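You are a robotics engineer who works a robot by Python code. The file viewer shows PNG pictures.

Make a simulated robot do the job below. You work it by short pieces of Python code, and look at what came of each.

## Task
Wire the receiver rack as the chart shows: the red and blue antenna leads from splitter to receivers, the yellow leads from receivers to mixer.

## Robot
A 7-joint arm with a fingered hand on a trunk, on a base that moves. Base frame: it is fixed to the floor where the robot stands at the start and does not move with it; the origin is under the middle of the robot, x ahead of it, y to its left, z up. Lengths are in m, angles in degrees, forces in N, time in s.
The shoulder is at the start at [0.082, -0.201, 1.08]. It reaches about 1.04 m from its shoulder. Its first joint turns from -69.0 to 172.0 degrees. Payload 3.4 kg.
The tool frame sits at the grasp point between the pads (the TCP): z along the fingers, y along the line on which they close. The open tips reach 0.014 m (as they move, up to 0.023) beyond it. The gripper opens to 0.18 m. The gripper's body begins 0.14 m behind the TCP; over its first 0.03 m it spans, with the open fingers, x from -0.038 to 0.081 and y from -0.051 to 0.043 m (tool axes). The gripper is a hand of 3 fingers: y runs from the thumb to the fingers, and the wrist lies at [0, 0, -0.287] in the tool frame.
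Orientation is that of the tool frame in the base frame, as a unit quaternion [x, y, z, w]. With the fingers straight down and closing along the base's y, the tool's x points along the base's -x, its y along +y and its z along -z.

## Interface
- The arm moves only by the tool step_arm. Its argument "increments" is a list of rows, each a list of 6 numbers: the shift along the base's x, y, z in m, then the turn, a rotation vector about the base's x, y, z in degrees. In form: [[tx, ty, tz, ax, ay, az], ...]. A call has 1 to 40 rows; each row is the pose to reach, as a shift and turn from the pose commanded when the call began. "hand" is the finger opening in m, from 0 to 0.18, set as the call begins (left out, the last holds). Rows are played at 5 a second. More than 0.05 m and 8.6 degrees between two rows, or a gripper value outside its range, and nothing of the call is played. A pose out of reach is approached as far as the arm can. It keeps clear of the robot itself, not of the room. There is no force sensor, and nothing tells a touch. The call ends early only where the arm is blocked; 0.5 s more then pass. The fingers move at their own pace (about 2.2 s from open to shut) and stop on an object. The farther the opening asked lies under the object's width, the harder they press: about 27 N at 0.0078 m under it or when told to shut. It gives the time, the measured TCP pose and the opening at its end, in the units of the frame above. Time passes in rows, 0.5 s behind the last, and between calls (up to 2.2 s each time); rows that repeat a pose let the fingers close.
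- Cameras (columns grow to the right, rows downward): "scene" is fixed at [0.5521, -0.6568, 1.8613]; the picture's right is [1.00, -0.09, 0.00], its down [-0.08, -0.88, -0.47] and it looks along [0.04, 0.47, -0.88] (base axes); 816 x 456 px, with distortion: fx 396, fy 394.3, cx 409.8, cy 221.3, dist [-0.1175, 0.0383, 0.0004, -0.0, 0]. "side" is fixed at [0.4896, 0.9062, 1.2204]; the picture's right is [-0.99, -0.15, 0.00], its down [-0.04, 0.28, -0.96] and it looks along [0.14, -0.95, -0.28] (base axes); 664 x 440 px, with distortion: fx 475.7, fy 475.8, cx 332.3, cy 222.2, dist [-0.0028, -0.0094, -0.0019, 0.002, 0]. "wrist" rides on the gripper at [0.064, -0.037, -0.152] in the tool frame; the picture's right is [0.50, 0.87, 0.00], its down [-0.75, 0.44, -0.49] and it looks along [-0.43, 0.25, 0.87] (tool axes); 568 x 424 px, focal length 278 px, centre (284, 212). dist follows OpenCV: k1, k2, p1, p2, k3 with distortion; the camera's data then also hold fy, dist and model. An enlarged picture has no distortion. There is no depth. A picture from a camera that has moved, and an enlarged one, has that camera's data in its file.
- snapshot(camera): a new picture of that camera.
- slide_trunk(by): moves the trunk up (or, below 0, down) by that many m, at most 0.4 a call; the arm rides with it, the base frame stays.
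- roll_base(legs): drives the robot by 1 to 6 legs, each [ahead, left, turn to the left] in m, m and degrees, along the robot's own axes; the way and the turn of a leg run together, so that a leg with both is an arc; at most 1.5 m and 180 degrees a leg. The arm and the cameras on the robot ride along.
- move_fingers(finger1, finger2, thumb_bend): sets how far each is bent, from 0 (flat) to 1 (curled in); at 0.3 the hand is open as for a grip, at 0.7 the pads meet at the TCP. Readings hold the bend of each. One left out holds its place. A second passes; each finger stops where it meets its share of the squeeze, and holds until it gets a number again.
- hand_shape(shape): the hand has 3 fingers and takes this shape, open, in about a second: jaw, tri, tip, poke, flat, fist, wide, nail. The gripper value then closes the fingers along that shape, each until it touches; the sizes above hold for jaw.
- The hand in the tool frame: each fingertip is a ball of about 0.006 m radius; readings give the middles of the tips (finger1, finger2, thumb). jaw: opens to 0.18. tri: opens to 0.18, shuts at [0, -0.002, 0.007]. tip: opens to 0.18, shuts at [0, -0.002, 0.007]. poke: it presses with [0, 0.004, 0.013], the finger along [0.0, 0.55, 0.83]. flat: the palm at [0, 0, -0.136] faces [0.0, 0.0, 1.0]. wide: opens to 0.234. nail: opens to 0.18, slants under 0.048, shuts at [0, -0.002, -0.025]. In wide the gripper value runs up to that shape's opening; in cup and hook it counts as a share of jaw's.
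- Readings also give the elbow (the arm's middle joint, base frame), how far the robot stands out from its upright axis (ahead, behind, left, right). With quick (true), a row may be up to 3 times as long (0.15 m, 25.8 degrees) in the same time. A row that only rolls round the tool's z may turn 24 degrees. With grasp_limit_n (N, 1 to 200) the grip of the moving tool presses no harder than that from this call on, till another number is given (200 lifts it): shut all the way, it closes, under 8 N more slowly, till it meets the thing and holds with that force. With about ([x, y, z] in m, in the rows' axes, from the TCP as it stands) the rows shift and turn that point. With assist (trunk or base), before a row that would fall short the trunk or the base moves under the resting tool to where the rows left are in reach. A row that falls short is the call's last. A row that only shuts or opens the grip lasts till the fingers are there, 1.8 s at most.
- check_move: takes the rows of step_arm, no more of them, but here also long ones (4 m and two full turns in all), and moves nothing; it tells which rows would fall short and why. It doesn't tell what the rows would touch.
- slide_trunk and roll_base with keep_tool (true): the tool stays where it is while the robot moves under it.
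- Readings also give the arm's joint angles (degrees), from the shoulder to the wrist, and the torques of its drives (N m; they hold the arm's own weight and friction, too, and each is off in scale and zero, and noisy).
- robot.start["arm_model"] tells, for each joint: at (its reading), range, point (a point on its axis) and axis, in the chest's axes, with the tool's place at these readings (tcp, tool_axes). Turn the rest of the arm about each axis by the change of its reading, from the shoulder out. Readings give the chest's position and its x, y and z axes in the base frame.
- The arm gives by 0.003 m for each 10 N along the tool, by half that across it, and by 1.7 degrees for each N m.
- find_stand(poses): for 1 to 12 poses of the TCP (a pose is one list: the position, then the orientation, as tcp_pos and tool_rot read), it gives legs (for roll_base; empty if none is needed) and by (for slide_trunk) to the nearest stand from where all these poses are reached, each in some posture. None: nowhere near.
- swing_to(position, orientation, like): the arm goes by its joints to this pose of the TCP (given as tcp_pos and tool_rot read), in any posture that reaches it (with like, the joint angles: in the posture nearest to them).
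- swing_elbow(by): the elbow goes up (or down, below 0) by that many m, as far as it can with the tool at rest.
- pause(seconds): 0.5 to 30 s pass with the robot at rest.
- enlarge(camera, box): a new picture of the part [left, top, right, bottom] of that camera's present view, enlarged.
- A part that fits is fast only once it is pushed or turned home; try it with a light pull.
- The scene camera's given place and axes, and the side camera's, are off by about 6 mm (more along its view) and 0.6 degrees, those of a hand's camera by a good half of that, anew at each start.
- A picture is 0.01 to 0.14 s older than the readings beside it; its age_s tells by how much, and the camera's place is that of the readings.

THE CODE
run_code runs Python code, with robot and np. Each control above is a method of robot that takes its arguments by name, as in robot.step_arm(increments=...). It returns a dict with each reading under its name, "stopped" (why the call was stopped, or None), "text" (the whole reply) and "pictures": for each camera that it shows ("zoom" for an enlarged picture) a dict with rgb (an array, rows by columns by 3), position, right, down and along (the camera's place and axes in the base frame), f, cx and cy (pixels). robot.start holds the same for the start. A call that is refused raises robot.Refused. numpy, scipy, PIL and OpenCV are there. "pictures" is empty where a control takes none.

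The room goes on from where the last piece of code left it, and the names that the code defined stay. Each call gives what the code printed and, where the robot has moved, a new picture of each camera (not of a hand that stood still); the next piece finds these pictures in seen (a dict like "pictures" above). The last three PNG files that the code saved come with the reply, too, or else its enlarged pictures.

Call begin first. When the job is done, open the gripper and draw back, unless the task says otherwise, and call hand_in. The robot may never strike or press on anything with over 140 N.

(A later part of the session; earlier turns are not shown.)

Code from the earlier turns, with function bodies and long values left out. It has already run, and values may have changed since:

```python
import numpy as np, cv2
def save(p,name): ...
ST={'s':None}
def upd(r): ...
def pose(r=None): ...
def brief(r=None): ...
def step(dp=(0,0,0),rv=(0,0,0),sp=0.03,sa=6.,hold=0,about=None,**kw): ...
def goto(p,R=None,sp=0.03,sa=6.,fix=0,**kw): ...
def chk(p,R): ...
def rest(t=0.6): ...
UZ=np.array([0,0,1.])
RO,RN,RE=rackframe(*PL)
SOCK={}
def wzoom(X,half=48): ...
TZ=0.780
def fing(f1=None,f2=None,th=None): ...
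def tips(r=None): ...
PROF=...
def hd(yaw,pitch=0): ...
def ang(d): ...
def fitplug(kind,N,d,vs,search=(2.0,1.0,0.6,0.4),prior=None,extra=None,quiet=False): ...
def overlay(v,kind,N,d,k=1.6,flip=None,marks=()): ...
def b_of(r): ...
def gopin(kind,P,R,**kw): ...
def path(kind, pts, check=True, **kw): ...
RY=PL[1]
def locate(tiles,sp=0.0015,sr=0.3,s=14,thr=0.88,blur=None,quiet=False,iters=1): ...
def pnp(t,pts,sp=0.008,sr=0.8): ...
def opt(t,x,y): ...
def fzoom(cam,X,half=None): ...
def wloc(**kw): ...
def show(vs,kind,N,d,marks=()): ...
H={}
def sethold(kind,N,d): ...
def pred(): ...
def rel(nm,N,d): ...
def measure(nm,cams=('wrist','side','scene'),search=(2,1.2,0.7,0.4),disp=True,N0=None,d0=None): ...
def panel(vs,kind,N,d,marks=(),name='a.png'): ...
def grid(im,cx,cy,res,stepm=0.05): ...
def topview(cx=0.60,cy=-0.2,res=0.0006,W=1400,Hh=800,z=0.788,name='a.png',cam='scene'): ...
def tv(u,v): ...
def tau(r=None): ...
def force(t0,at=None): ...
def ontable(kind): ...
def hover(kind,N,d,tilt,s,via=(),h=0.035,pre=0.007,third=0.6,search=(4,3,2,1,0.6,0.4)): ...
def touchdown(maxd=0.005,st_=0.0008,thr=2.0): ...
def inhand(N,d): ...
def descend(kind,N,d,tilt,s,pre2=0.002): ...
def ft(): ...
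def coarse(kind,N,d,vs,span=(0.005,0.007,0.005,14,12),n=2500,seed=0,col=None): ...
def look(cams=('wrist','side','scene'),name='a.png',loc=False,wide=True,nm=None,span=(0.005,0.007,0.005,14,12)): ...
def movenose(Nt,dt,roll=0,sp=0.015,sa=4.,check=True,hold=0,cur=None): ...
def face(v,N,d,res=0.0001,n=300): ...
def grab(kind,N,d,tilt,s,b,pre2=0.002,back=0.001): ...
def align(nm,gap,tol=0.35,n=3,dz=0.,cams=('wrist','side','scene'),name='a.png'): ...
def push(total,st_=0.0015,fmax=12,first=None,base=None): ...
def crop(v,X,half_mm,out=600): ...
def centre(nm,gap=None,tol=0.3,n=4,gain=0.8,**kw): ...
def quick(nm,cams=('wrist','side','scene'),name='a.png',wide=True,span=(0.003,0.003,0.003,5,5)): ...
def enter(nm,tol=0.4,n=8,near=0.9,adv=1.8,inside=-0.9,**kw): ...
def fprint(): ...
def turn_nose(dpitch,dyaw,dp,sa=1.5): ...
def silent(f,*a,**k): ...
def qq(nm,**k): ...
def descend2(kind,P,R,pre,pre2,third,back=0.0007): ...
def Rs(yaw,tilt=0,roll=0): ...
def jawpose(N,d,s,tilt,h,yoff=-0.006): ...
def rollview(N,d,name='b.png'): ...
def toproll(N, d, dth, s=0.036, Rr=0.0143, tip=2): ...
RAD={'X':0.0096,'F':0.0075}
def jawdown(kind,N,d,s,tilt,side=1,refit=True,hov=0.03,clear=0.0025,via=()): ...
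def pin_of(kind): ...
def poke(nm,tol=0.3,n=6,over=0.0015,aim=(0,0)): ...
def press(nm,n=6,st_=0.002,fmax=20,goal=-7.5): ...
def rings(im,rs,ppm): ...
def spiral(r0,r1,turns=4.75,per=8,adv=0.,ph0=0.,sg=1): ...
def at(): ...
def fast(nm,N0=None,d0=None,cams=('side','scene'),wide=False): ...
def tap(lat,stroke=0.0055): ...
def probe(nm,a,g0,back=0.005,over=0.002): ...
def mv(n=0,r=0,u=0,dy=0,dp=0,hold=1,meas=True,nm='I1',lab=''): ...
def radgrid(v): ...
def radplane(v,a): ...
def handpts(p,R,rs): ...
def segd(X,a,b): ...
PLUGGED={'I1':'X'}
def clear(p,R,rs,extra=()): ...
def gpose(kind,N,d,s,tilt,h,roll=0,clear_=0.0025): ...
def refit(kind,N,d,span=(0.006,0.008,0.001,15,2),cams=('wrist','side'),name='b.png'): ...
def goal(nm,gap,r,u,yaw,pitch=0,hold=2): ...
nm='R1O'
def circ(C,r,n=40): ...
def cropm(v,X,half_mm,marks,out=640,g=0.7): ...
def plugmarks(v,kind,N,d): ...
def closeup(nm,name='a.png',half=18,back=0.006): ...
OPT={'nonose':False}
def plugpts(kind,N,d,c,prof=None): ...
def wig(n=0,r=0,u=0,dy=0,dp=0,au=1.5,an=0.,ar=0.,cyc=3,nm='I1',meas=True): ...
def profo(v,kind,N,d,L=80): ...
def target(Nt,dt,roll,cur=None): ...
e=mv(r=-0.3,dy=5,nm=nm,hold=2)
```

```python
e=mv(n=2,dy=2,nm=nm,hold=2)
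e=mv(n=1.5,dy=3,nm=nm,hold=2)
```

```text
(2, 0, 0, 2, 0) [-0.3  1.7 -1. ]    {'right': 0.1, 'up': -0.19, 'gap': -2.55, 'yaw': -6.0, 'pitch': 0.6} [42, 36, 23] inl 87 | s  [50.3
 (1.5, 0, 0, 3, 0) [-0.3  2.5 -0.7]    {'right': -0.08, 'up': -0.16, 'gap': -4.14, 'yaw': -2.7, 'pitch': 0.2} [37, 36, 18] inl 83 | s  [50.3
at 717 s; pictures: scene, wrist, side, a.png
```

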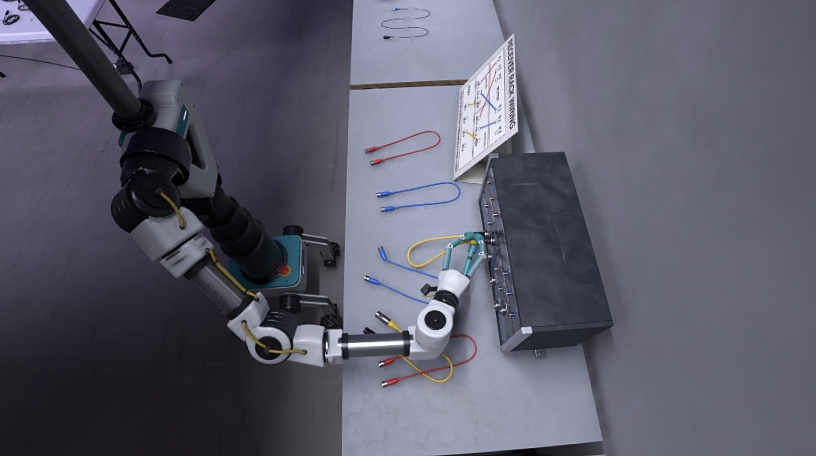

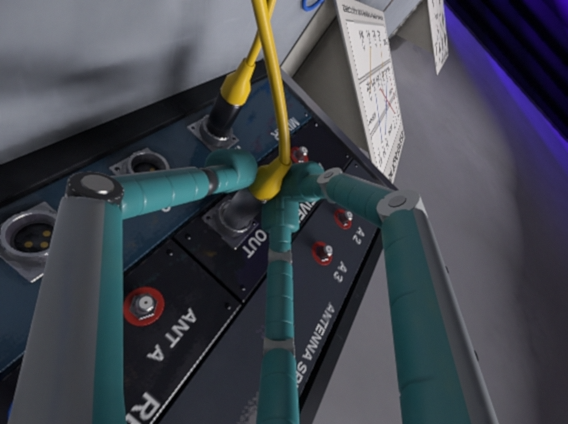

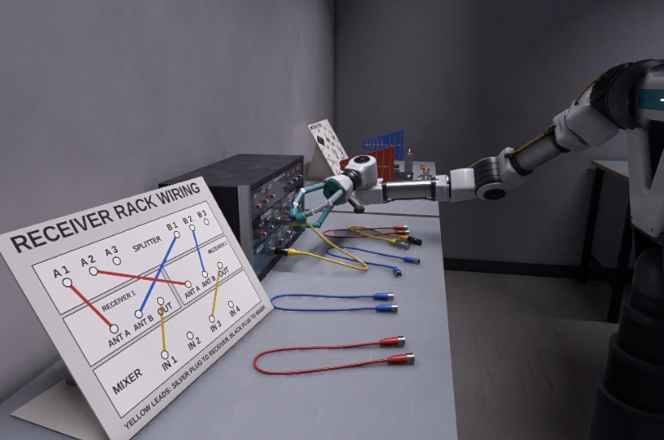

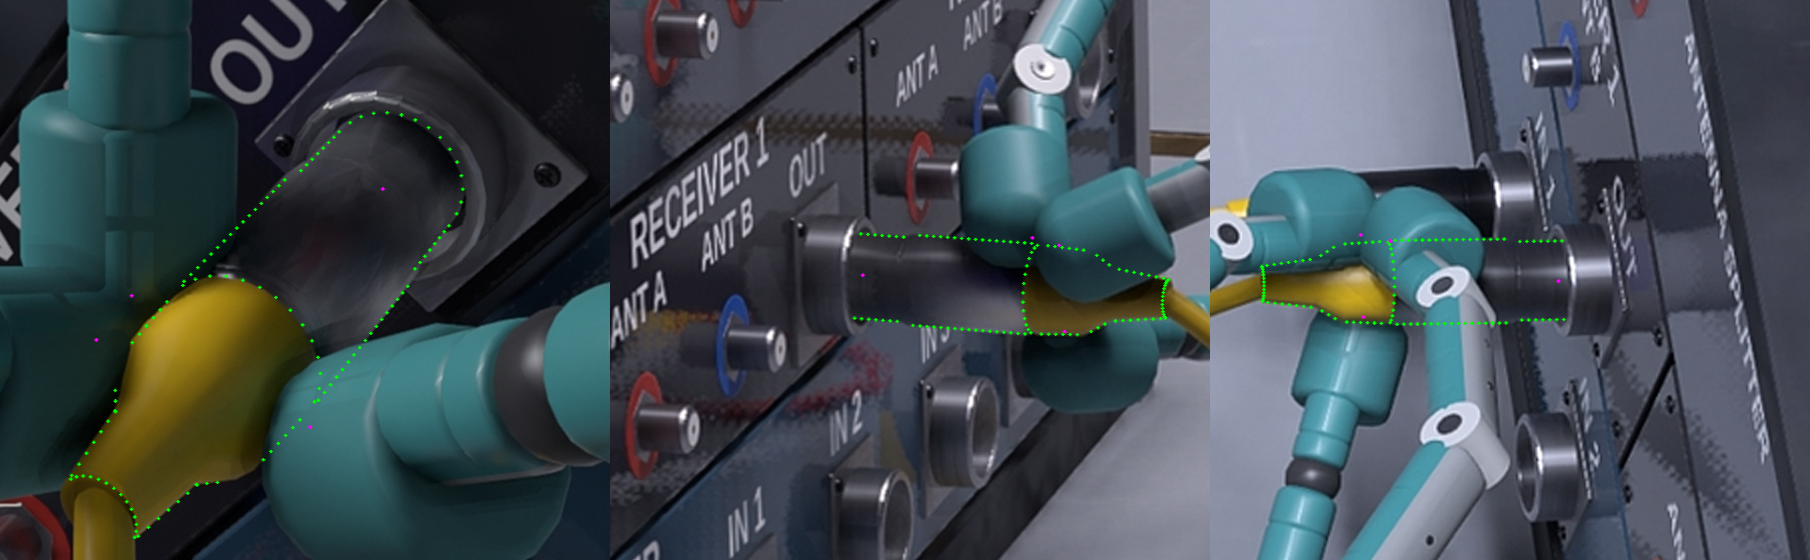

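```python
def home(nm,fmax=13,pull=5.5,maxn=8):
    for i in range(maxn):
        mv(n=2,nm=nm,meas=False);F=silent(fprint)
        if F[0]>fmax: break
    N,d=H['last'];sethold(H['kind'],SOCK[nm]+RN*(0.0085 if H['kind']=='X' else 0.008),hd(RY));e1=qq(nm,span=(0.005,0.001,0.001,2,2))
    mv(n=-F[0]/2.4,nm=nm,meas=False);back=0
    for i in range(5):
        F=silent(fprint)
        if F[0]<-pull: break
        mv(n=-1.0,nm=nm,meas=False);back+=1
    sethold(H['kind'],*H['last']);e2=qq(nm,span=(0.004,0.001,0.001,2,2));F=silent(fprint)
    ok=abs(e2['gap']-e1['gap'])<0.9 and F[0]<-3
    print('HOLDS' if ok else 'LOOSE?');mv(n=-F[0]/2.6+0.4,nm=nm,meas=False);return ok
e=mv(n=1.5,r=1.2,dy=2,nm=nm);H['t0']=tau()
home(nm)
```

```text
(1.5, 1.2, 0, 2, 0) [-0.5  2.2 -0.6]    {'right': -0.05, 'up': -0.34, 'gap': -5.57, 'yaw': 0.7, 'pitch': 0.1} [42, 33, 16] inl 83 | s  [51.6
 (2, 0, 0, 0, 0) [0.2 0.7 0.4]
 (2, 0, 0, 0, 0) [1.3 0.6 0.3]
 (2, 0, 0, 0, 0) [8.2 1.2 1.4]
 (2, 0, 0, 0, 0) [14.3  1.9  1. ]
    {'right': 0.04, 'up': -0.34, 'gap': -8.45, 'yaw': -0.1, 'pitch': -0.0} [37, 37, 18] inl 88 | s  [50.5
 (np.float64(-5.979100173953799), 0, 0, 0, 0) [-0.7 -1.4  0.8]
 (-1.0, 0, 0, 0, 0) [-4.5 -1.7  0.4]
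 (-1.0, 0, 0, 0, 0) [-7.6 -2.7 -0.4]
    {'right': 0.03, 'up': -0.35, 'gap': -8.44, 'yaw': -0.0, 'pitch': -0.1} [46, 34, 19] inl 90 | s  [52.5
HOLDS
 (np.float64(3.491178242751495), 0, 0, 0, 0) [ 0.5 -0.1  0.8]
at 726 s; pictures: scene, wrist, side, a.png
```

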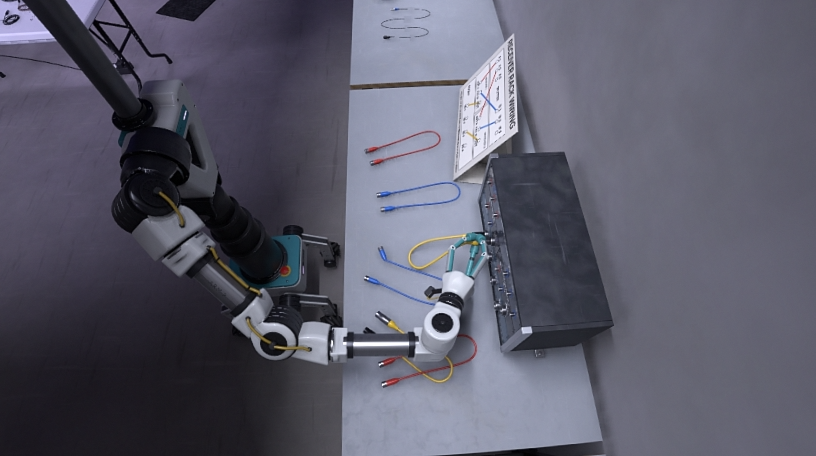

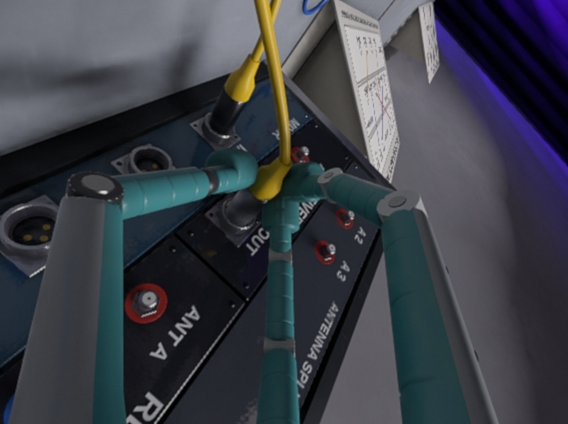

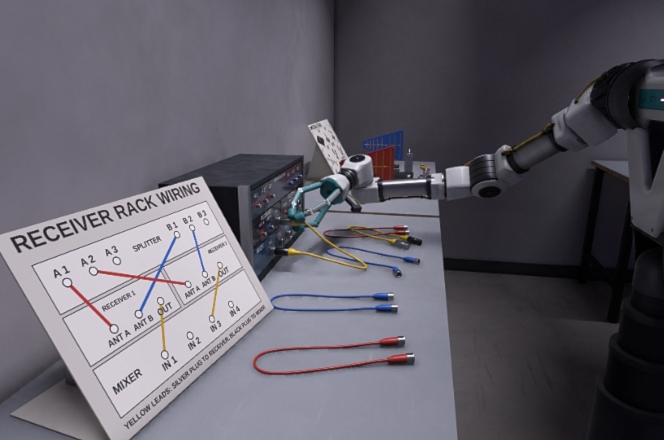

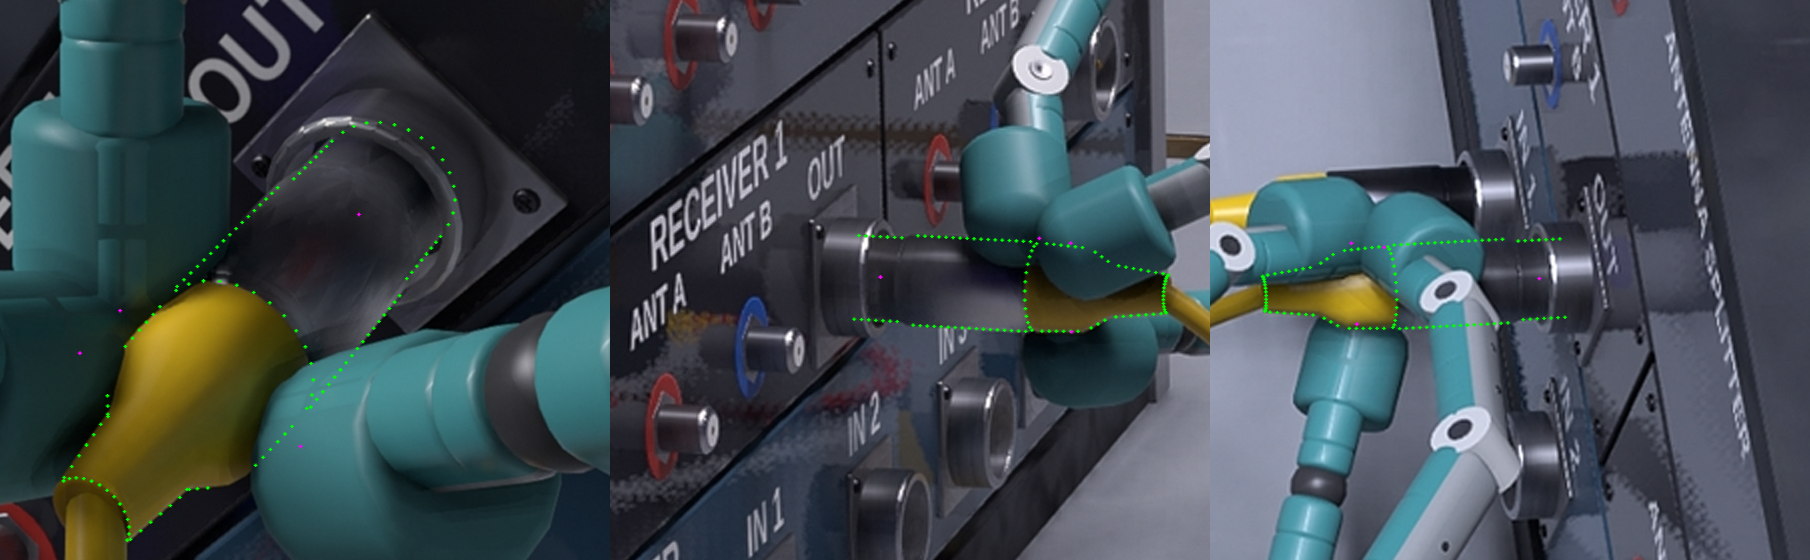

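```python
PLUGGED['R1O']='X'
for k in SOCK:
    if k[0]=='R': SOCK[k]=SOCK[k]-UZ*0.0003
def release(opening=0.036,shift=0.004,out=0.035):
    p,R=pose()
    rows=[[0.]*6]*2+[[float(x) for x in -R[:,1]*shift*f]+[0,0,0] for f in(.25,.5,.75,1,1,1)]
    upd(robot.step_arm(increments=rows,hand=opening));ft();fprint()
    step(-R[:,2]*out,sp=0.007);fprint()
release()
p,R=pose();step(-R[:,2]*0.04-RN*0.03+UZ*0.03,sp=0.015);
r=path('0',[(np.array([0.62,-0.36,0.99]),Rs(30,20,20)),(np.array([0.50,-0.38,0.95]),Rs(110,10,0))],sp=0.03,sa=6);rest();brief()
OPT['nonose']=False
for n_ in('R1O','I1'):
    H['last']=(SOCK[n_]+RN*0.0084,hd(RY));print(n_,fast(n_))
topview(0.60,-0.35,res=0.0005,W=1300,Hh=900,name='a.png');
```

```text
t 728.9 [0.62, 0.62, 0.61] [[21.5, 11.9, 7.1], [-20.1, 12.1, 7.2], [0.2, -25.2, 6.7]] pair 42.8 h [120.2 128.7  89.8]
   F(back,right,up) [0.3 0.7 0.5] [[0.0215, 0.0119, 0.0071], [0.0002, -0.0252, 0.0067]]
   F(back,right,up) [-1.2 -0.9  0.4] [[0.0215, 0.0119, 0.0071], [0.0002, -0.0252, 0.0067]]
t 739.0 tcp [0.5008, -0.3791, 0.9496] q [64.9, 67.8, -46.8, 89.6, -90.8, 106.1, -1.1] bend [0.62, 0.62, 0.61] stopped None
R1O {'right': np.float64(-0.24), 'up': np.float64(0.04), 'gap': np.float64(-8.48), 'yaw': np.float64(0.1), 'pitch': np.float64(-0.1), 'inl': 114}
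I1 {'right': np.float64(-0.1), 'up': np.float64(-0.11), 'gap': np.float64(-8.46), 'yaw': np.float64(0.1), 'pitch': np.float64(0.1), 'inl': 142}
at 739 s; pictures: scene, wrist, side, a.png
```

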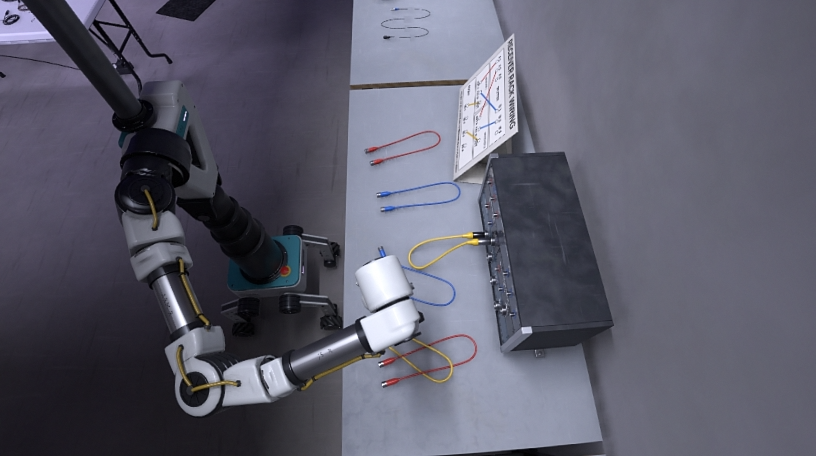

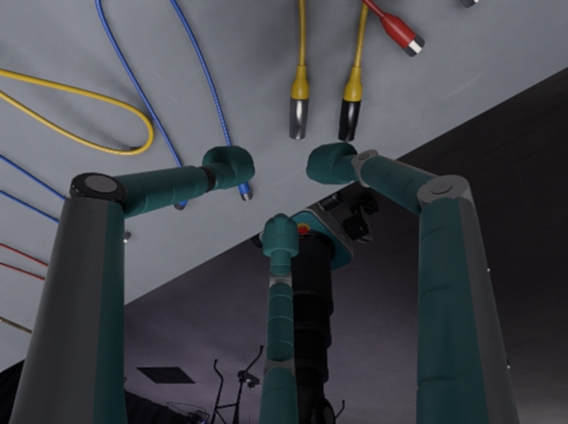

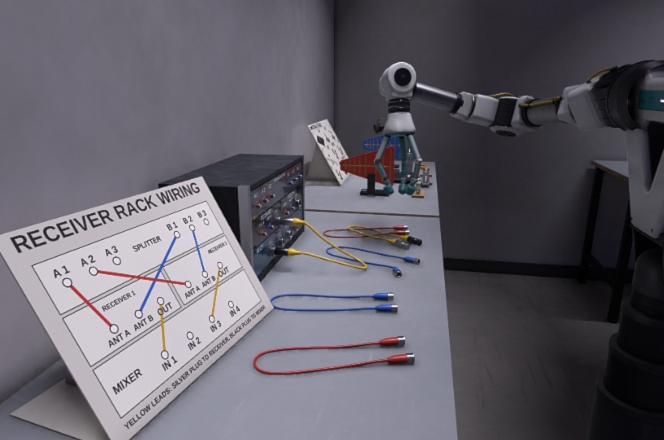

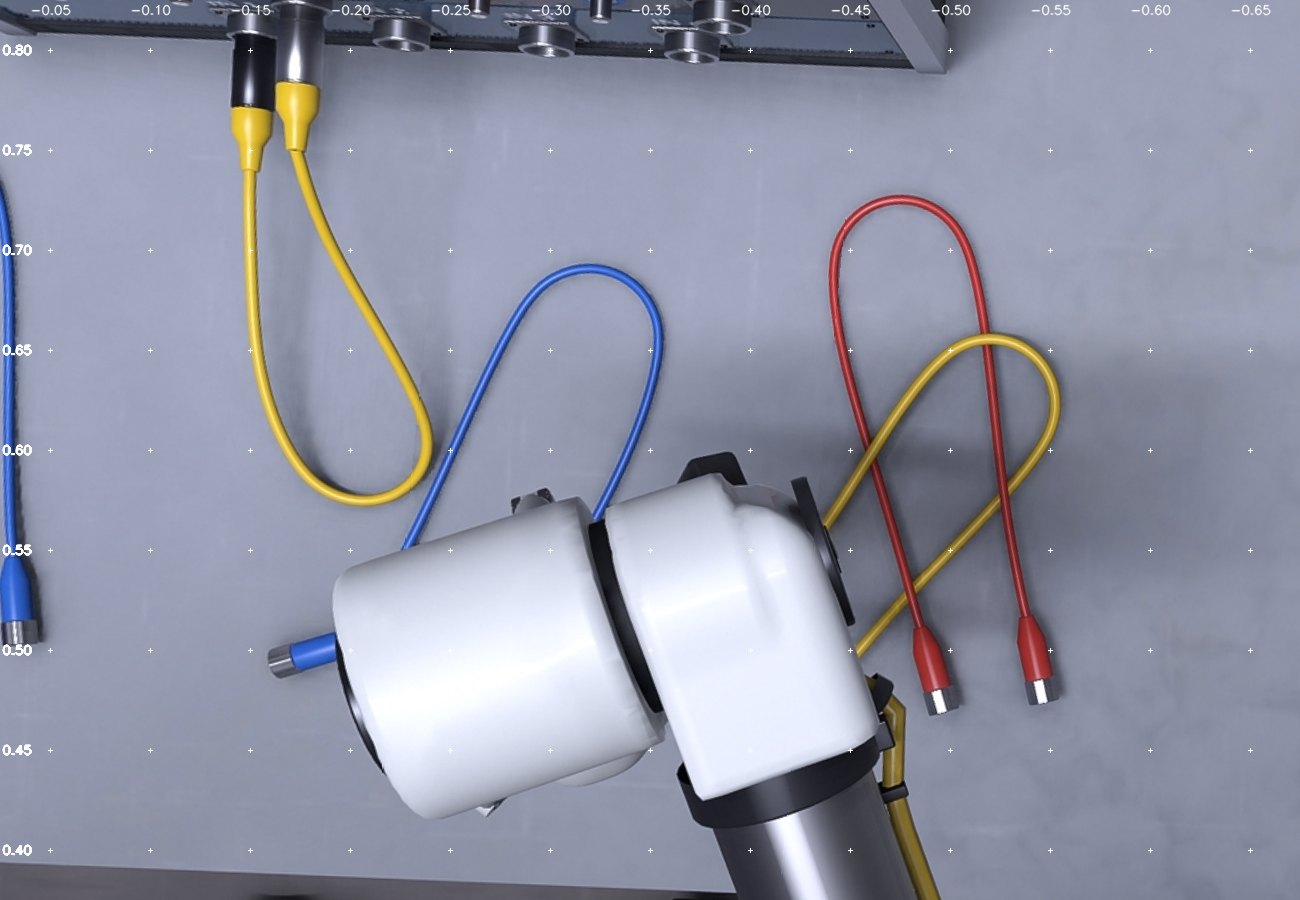

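```python
N=np.array([0.472,-0.546,TZ+0.008]);d=hd(185)
p,R=gpose('F',N,d,0.026,28,0.075)
print(chk(p,R).split('\n')[0])
fing(0.68,0.68,0.58)
r=path('0',[(p+UZ*0.04,Rs(150,20)),(p,R)],sp=0.025);rest();brief()
vs=[wzoom(N-d*0.022,56),fzoom('side',N-d*0.022),fzoom('scene',N-d*0.022)]
N,d=coarse('F',N,d,vs[:1],(0.008,0.008,0.001,15,2),n=2000);N,d=fitplug('F',N,d,vs[:1],search=(1.5,1,.5),extra=ontable('F'))
save(np.vstack([profo(v,'F',N,d,60) for v in vs[:2]]),'b.png')
topview(0.55,-0.55,res=0.0004,W=1300,Hh=1000,name='a.png');
```

```text
every row is in reach
t 744.0 tcp [0.5022, -0.554, 0.8616] q [78.3, 55.7, -69.7, 46.2, -109.9, 115.5, -107.7] bend [0.68, 0.68, 0.57] stopped None
fit N [ 0.4721 -0.5479  0.7823] yaw,pitch [-167.6   -0.8] sd [0.62 0.16 0.63 0.19 0.53] n [54] inl 50
at 744 s; pictures: scene, wrist, side, b.png, a.png
```

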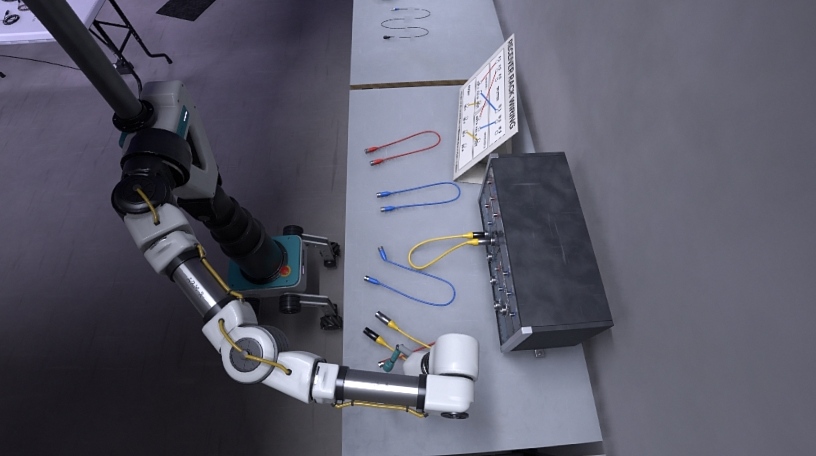

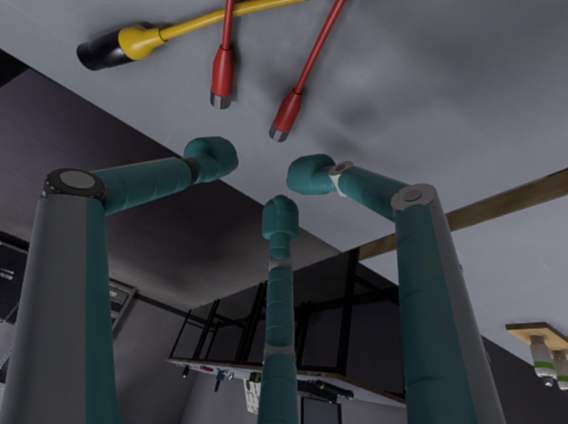

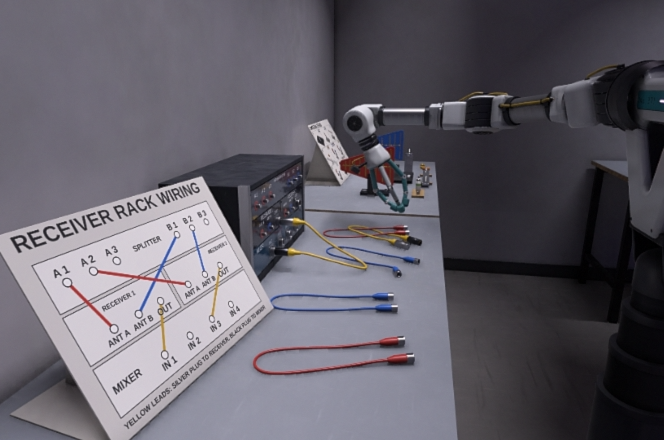

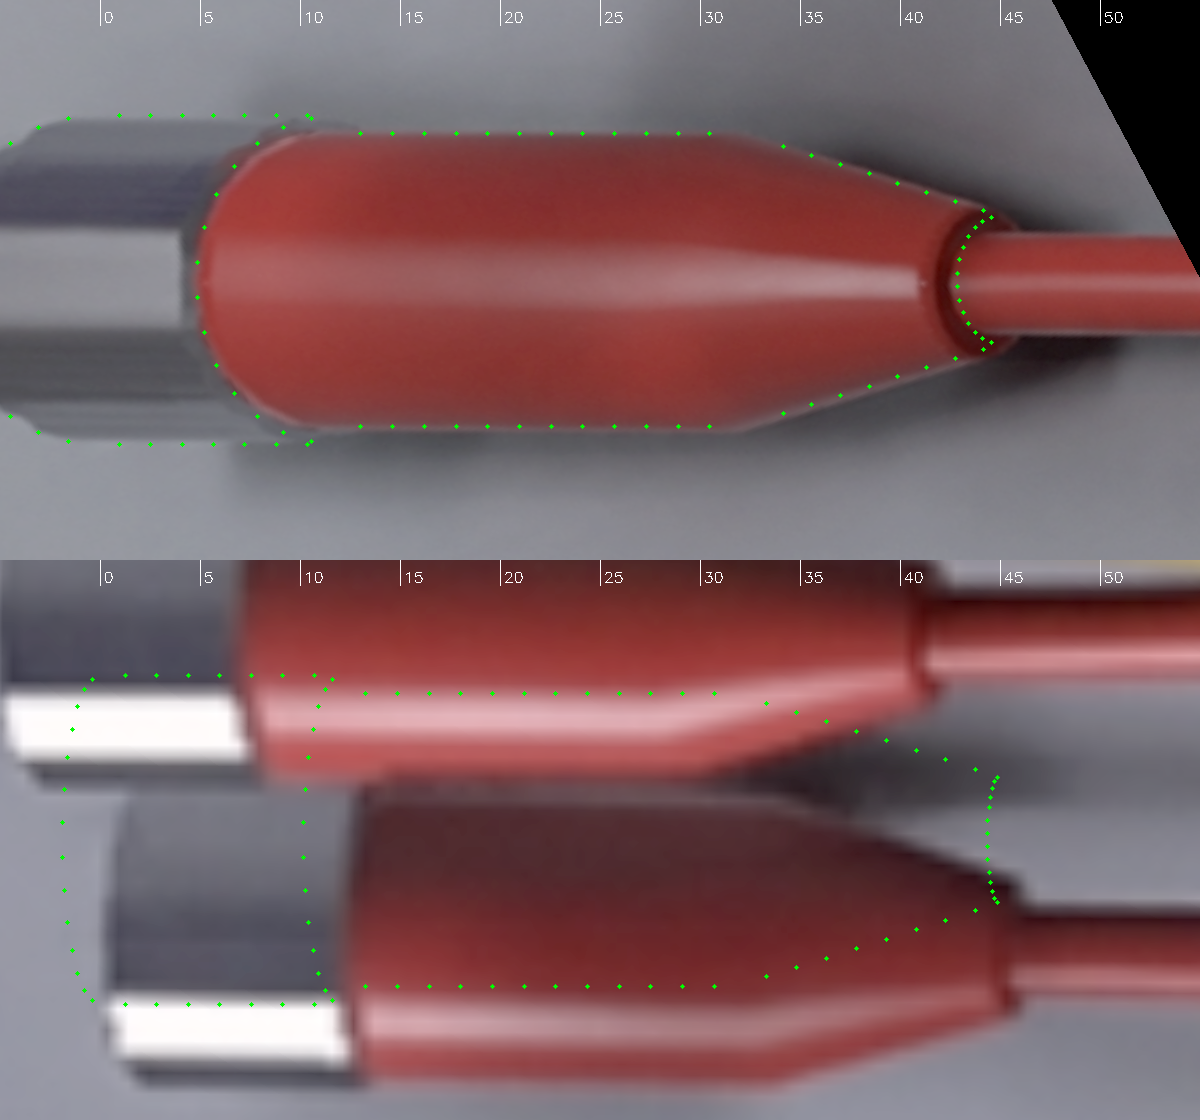

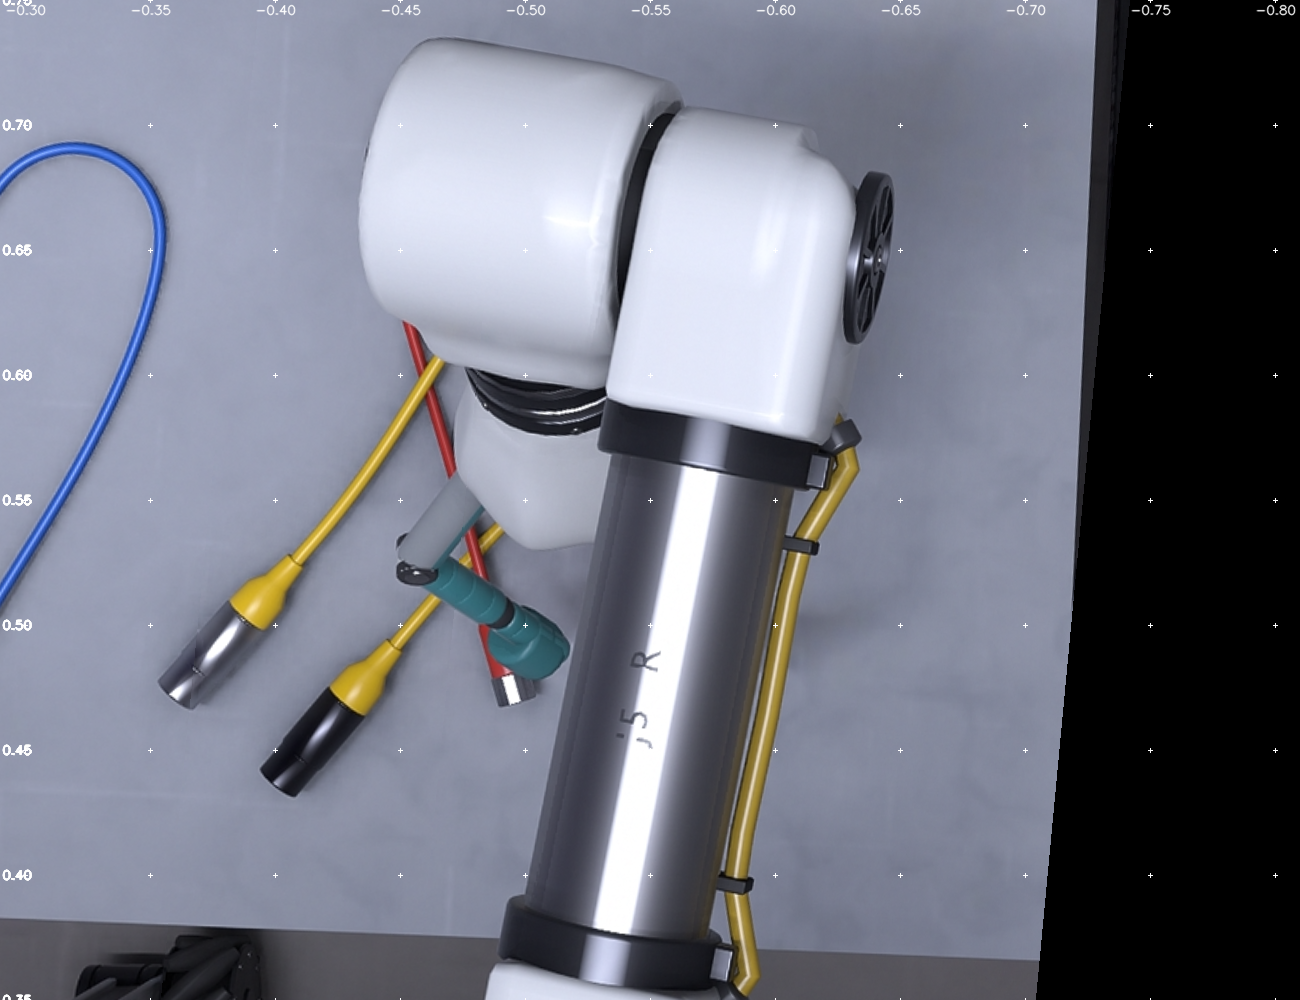

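```python
PROF['F']=dict(seg=[(0.8,7.9,11.3,7.9),(13,7.1,31,7.1),(33,6.85,44.5,3.6)],circ=[(0,7.8,'f'),(12,7.4,'s'),(45,3.5,'r')],L=45)
ims=[]
for N0,y0 in[((0.48,0.145),190),((0.505,-0.037),185)]:
    N=np.array([*N0,TZ+0.008]);d=hd(y0)
    vs=[fzoom('side',N-d*0.022),fzoom('scene',N-d*0.022)]
    N,d=coarse('F',N,d,vs,(0.01,0.01,0.002,15,2),n=3000);N,d=fitplug('F',N,d,vs,search=(1.5,1,.5))
    ims.append(np.vstack([profo(v,'F',N,d,60)[40:-40,:] for v in vs]))
save(cv2.resize(np.hstack(ims),None,fx=0.8,fy=0.8,interpolation=cv2.INTER_AREA),'b.png')
```

```text
fit N [0.4791 0.1463 0.7862] yaw,pitch [-164.4    1. ] sd [0.04 0.09 0.07 0.2  0.18] n [41, 61] inl 84
fit N [ 0.5027 -0.0337  0.7859] yaw,pitch [-175.1    0.8] sd [0.04 0.09 0.12 0.2  0.25] n [44, 66] inl 79
at 744 s; pictures: b.png
```

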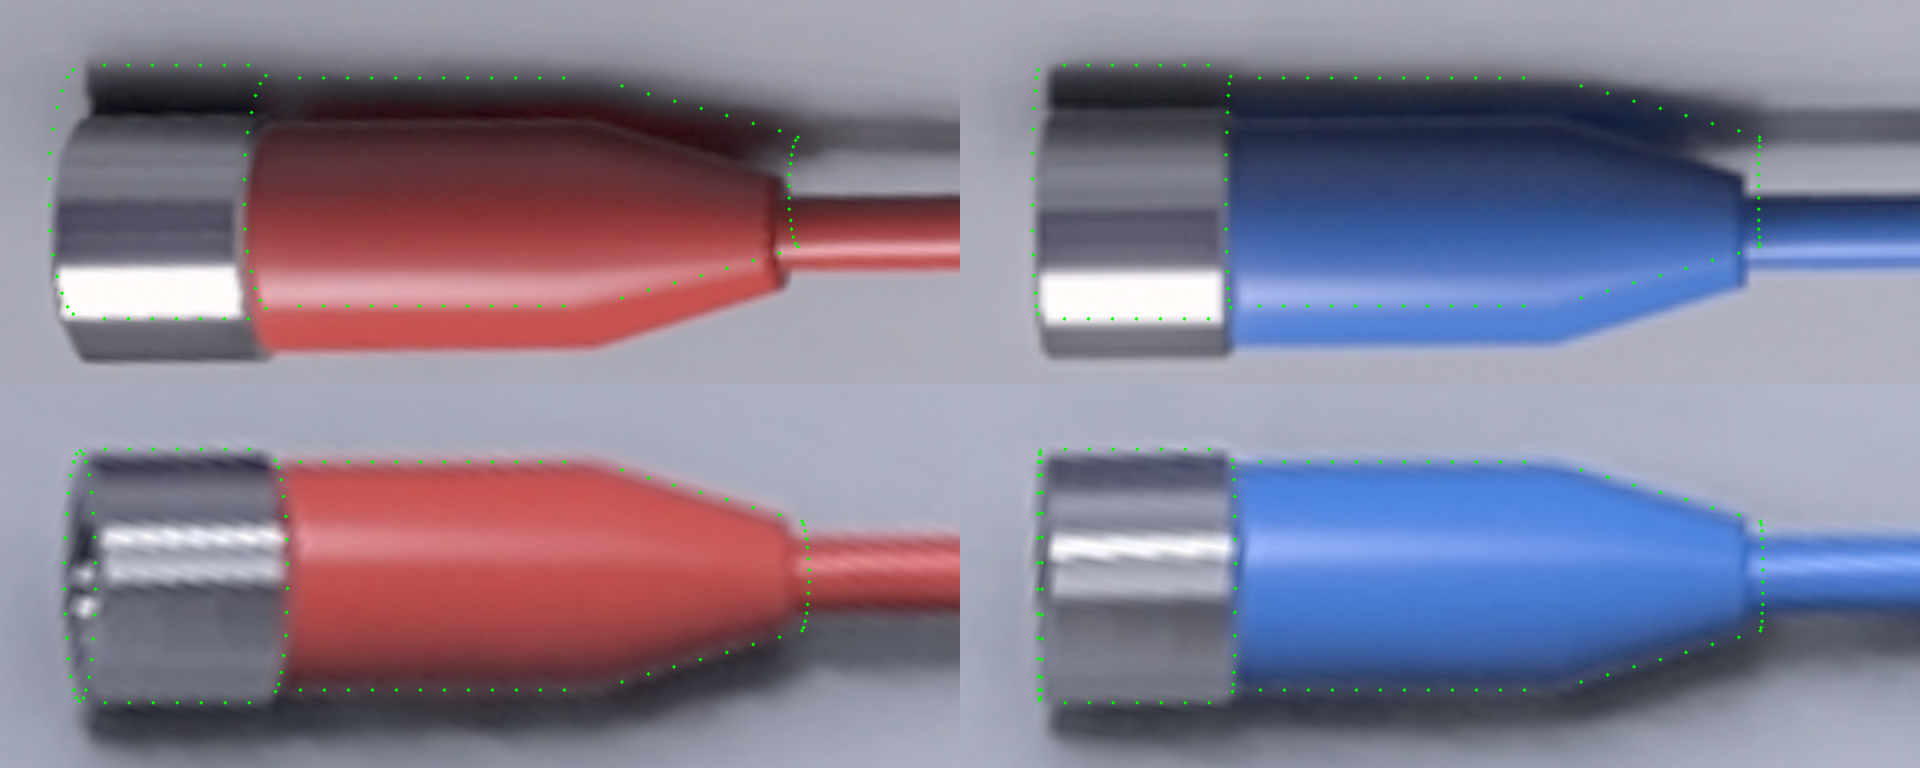

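```python
PROF['F']=dict(seg=[(0.8,7.65,11.0,7.65),(12.8,7.1,31.5,7.1),(33,6.85,43.6,3.6)],circ=[(0,7.6,'f'),(11.9,7.2,'s'),(44,3.45,'r')],L=44)
RAD['F']=0.0071
def ontable(kind): return lambda N,d:np.array([(N[2]-TZ-{'X':0.0096,'F':0.0078}[kind])/0.0007,d[2]/0.015])
for tilt in(20,25,30,35,40):
    out=[]
    for s in(0.024,0.028):
        for yw,dep in((0,0.010),(-20,0.0),(20,0.0)):
            R=Rs(RY+yw,tilt);P=SOCK['R2B']+RN*dep-hd(RY+yw)*s;p=P-R@np.array([0,-0.008,0.007])
            c=clear(p,R,(0.0045,0.0045,0.019));out.append(c.get('rack',99))
    print(tilt,out)
N=np.array([0.472,-0.546,TZ+0.008]);d=hd(190)
vs=[wzoom(N-d*0.022,56)]
N,d=coarse('F',N,d,vs,(0.008,0.008,0.001,15,2),n=2000);N,d=fitplug('F',N,d,vs,search=(1.5,1,.5),extra=ontable('F'))
save(profo(vs[0],'F',N,d,60),'b.png')
```

```text
20 [-1.4, -3.4, 15.0, 2.6, 0.3, 18.8]
25 [1.4, 3.0, 15.5, 5.4, 6.8, 19.3]
30 [2.6, 5.9, 16.0, 6.6, 9.7, 19.8]
35 [3.8, 7.1, 16.5, 7.8, 10.8, 20.2]
40 [5.1, 8.3, 16.5, 9.1, 12.1, 20.2]
fit N [ 0.4771 -0.5466  0.7886] yaw,pitch [-167.8   -2.7] sd [0.57 0.14 0.57 0.12 0.39] n [76] inl 81
at 744 s; pictures: b.png
```

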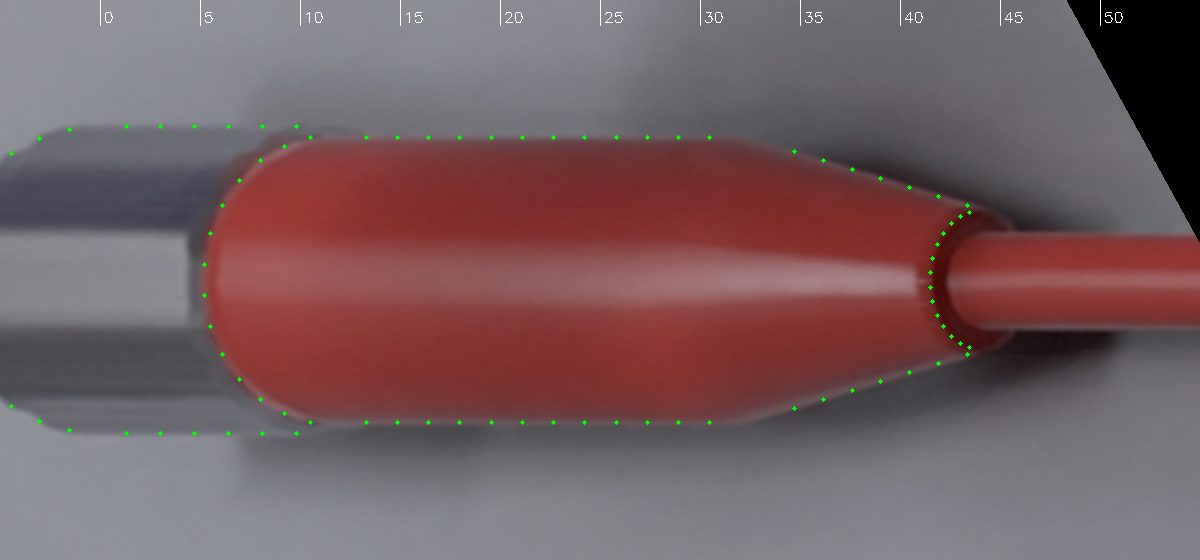

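```python
def jd(kind,N,d,s,tilt,via=(),roll=0,fb=0.695,hov=0.028,cl=0.0025,thc=0.004,span=(0.005,0.006,0.001,12,2),dyaw=0):
    fing(fb,fb,b_of(0.003+2*RAD[kind]+cl+0.006+thc));tp=np.array(ST['s']['fingertips']);yo=tp[:2,1].min()-0.006-RAD[kind]-cl
    def ps(N,d,h):
        R=Rs(ang(d)[0]+dyaw,tilt,roll);P=np.array(N)-d*s;P[2]=TZ+h
        return P-R@np.array([0,yo,0.007]),R
    p,R=ps(N,d,0.012+hov)
    r=path('0',list(via)+[(p,R)],sp=0.025)
    if r is None or r.get('stopped'): return None
    goto(p,R,hold=1);rest();brief()
    z=wzoom(N-d*PROF[kind]['L']*0.0005,64);no=OPT['nonose'];OPT['nonose']=False
    N,d=coarse(kind,N,d,[z],span=span,n=1500);N,d=fitplug(kind,N,d,[z],search=(1.5,1,.5),extra=ontable(kind))
    save(overlay(z,kind,N,d,k=1.2,marks=[tips()]),'b.png')
    p,R=ps(N,d,0.0);h=0.0105-((p+tp@R.T)[:,2].min()-TZ)
    p,R=ps(N,d,h+0.008);goto(p,R,sp=0.008,hold=1);p,R=ps(N,d,h);goto(p,R,sp=0.004,hold=1)
    touchdown(0.008);step([0,0,0.0006],hold=1);sethold(kind,N,d);rest()
    z=wzoom(N-d*PROF[kind]['L']*0.0005,64)
    N,d=coarse(kind,N,d,[z],span=(0.004,0.004,0.001,10,2),n=1000);N,d=fitplug(kind,N,d,[z],search=(1.5,1,.5),extra=ontable(kind))
    sethold(kind,N,d);H['last']=(N,d);inhand(N,d);panel([z,fzoom('side',N-d*0.02)],kind,N,d,[tips()],'a.png');return N,d
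r=jd('F',N,d,0.026,30)
```

```text
t 747.8 tcp [0.5075, -0.5525, 0.8264] q [76.7, 52.2, -72.1, 43.2, -112.3, 112.7, -114.4] bend [0.69, 0.69, 0.59] stopped None
fit N [ 0.4778 -0.5468  0.789 ] yaw,pitch [-167.8   -3. ] sd [0.64 0.24 0.49 0.13 0.35] n [67] inl 69
down 7.2 F [-0.5 -0.   3.8] tips h [ 5.9 12.5  8.6]
fit N [ 0.4779 -0.546   0.7878] yaw,pitch [-167.8   -2.6] sd [0.55 0.21 0.33 0.12 0.25] n [68] inl 72
  tips (s,left,up) f1 [31.6, 16.7, -3.1] f2 [21.1, 16.2, 4.9] th [27.4, -18.6, 0.9] rel tilt 32.1 t 756.6
at 757 s; pictures: scene, wrist, side, b.png, a.png
```

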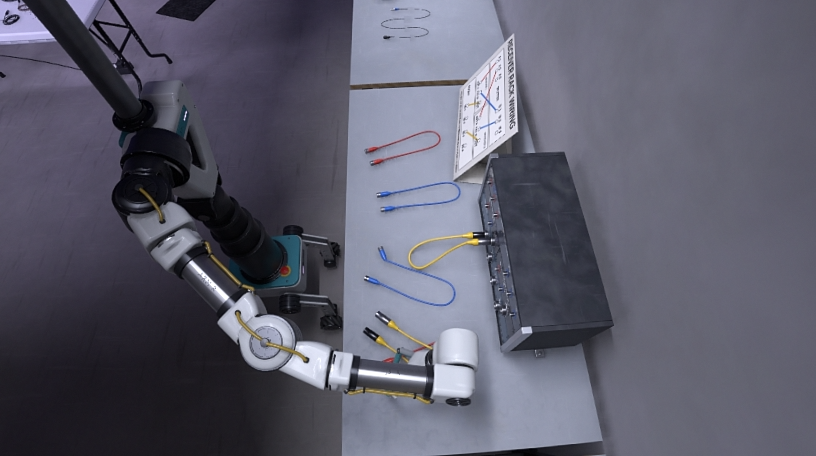

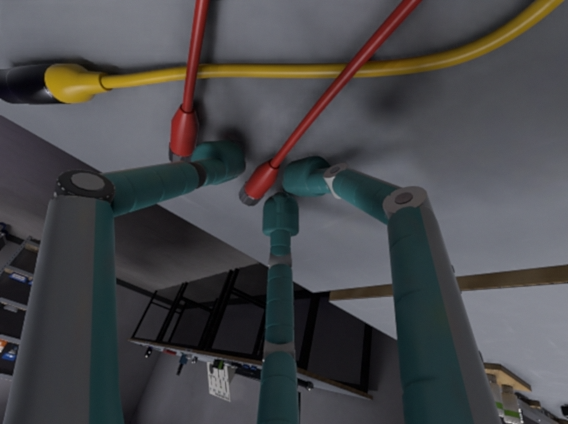

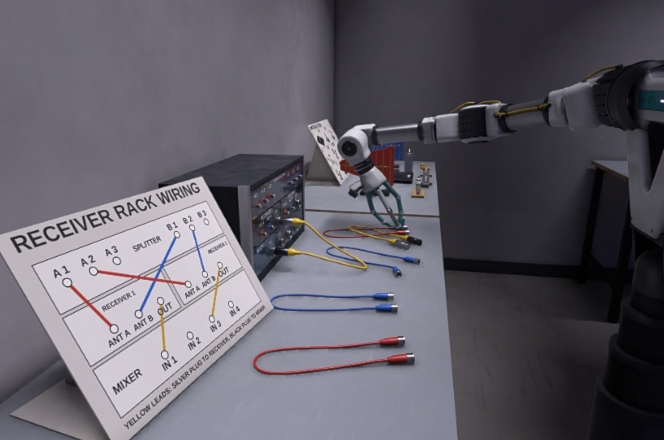

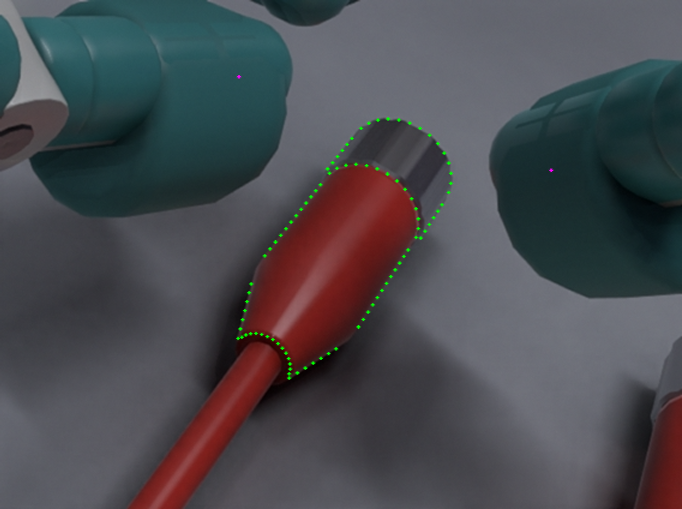

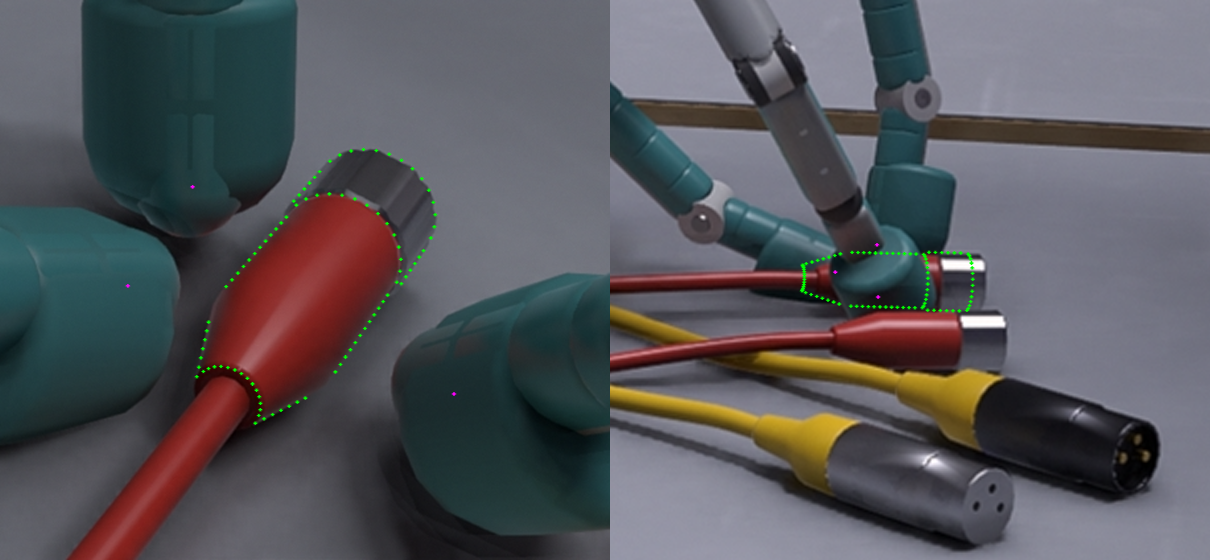

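```python
def shut(lift=0.012):
    step([0,0,0.0004],hold=1);step(hold=6,hand=0.0);ft()
    step([0,0,lift],sp=0.004,hold=2);rest()
    no=OPT['nonose'];OPT['nonose']=False
    N,d=look(cams=('wrist',),span=(0.004,0.006,0.004,10,10));ft();return N,d
N,d=shut()
```

```text
t 760.0 [0.71, 0.71, 0.63] [[2.6, 1.5, 6.8], [-4.4, 1.8, 6.5], [-0.2, -20.4, 6.0]] pair 22.1 h [ 7.6 11.3  9.5]
fit N [ 0.4817 -0.5489  0.8028] yaw,pitch [-167.5   -2.5] sd [2.35 0.85 1.4  0.45 0.85] n [23] inl 26
  tips (s,left,up) f1 [24.6, 11.4, -3.8] f2 [18.9, 11.6, 0.2] th [22.8, -10.6, -1.8] rel tilt 32.1 t 762.3
  t 762.3 [0.71, 0.71, 0.63] [[2.6, 1.5, 6.8], [-4.4, 1.8, 6.5], [-0.2, -20.4, 6.0]] pair 22.1 h [20.  23.7 21.9]
at 763 s; pictures: scene, wrist, side, a.png
```

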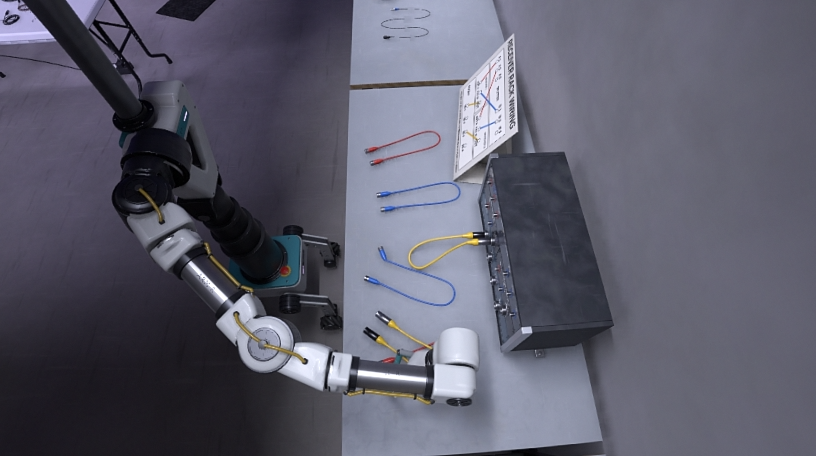

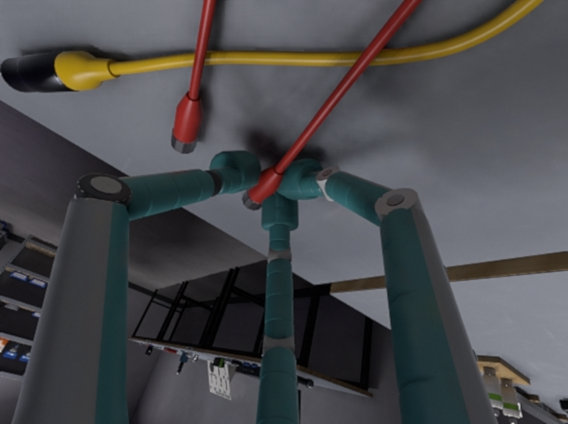

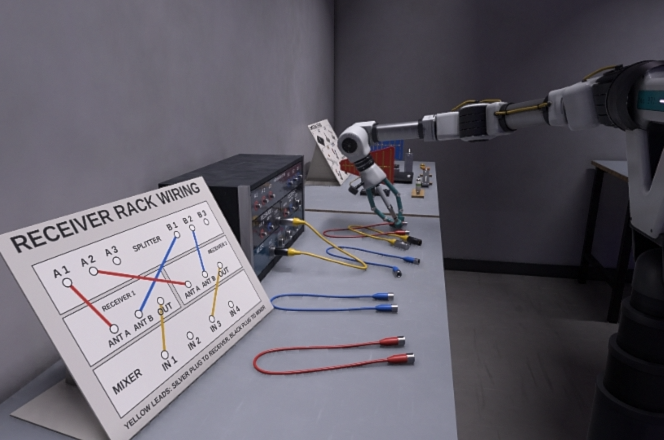

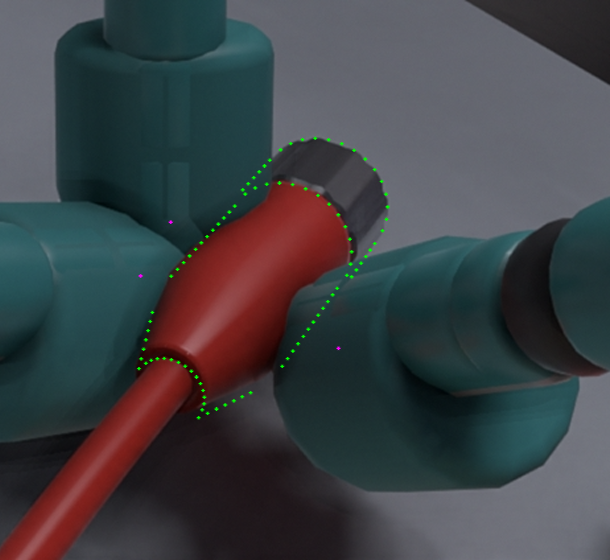

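```python
p,R=pose()
r=path('0',[(p+[-0.05,-0.015,0.06],R),(p+[-0.10,-0.04,0.13],R)],sp=0.012);rest();brief()
```

```text
t 767.0 tcp [0.4101, -0.5919, 0.9391] q [97.9, 71.9, -96.6, 67.2, -97.9, 116.4, -109.0] bend [0.71, 0.71, 0.63] stopped None
at 767 s; pictures: scene, wrist, side
```

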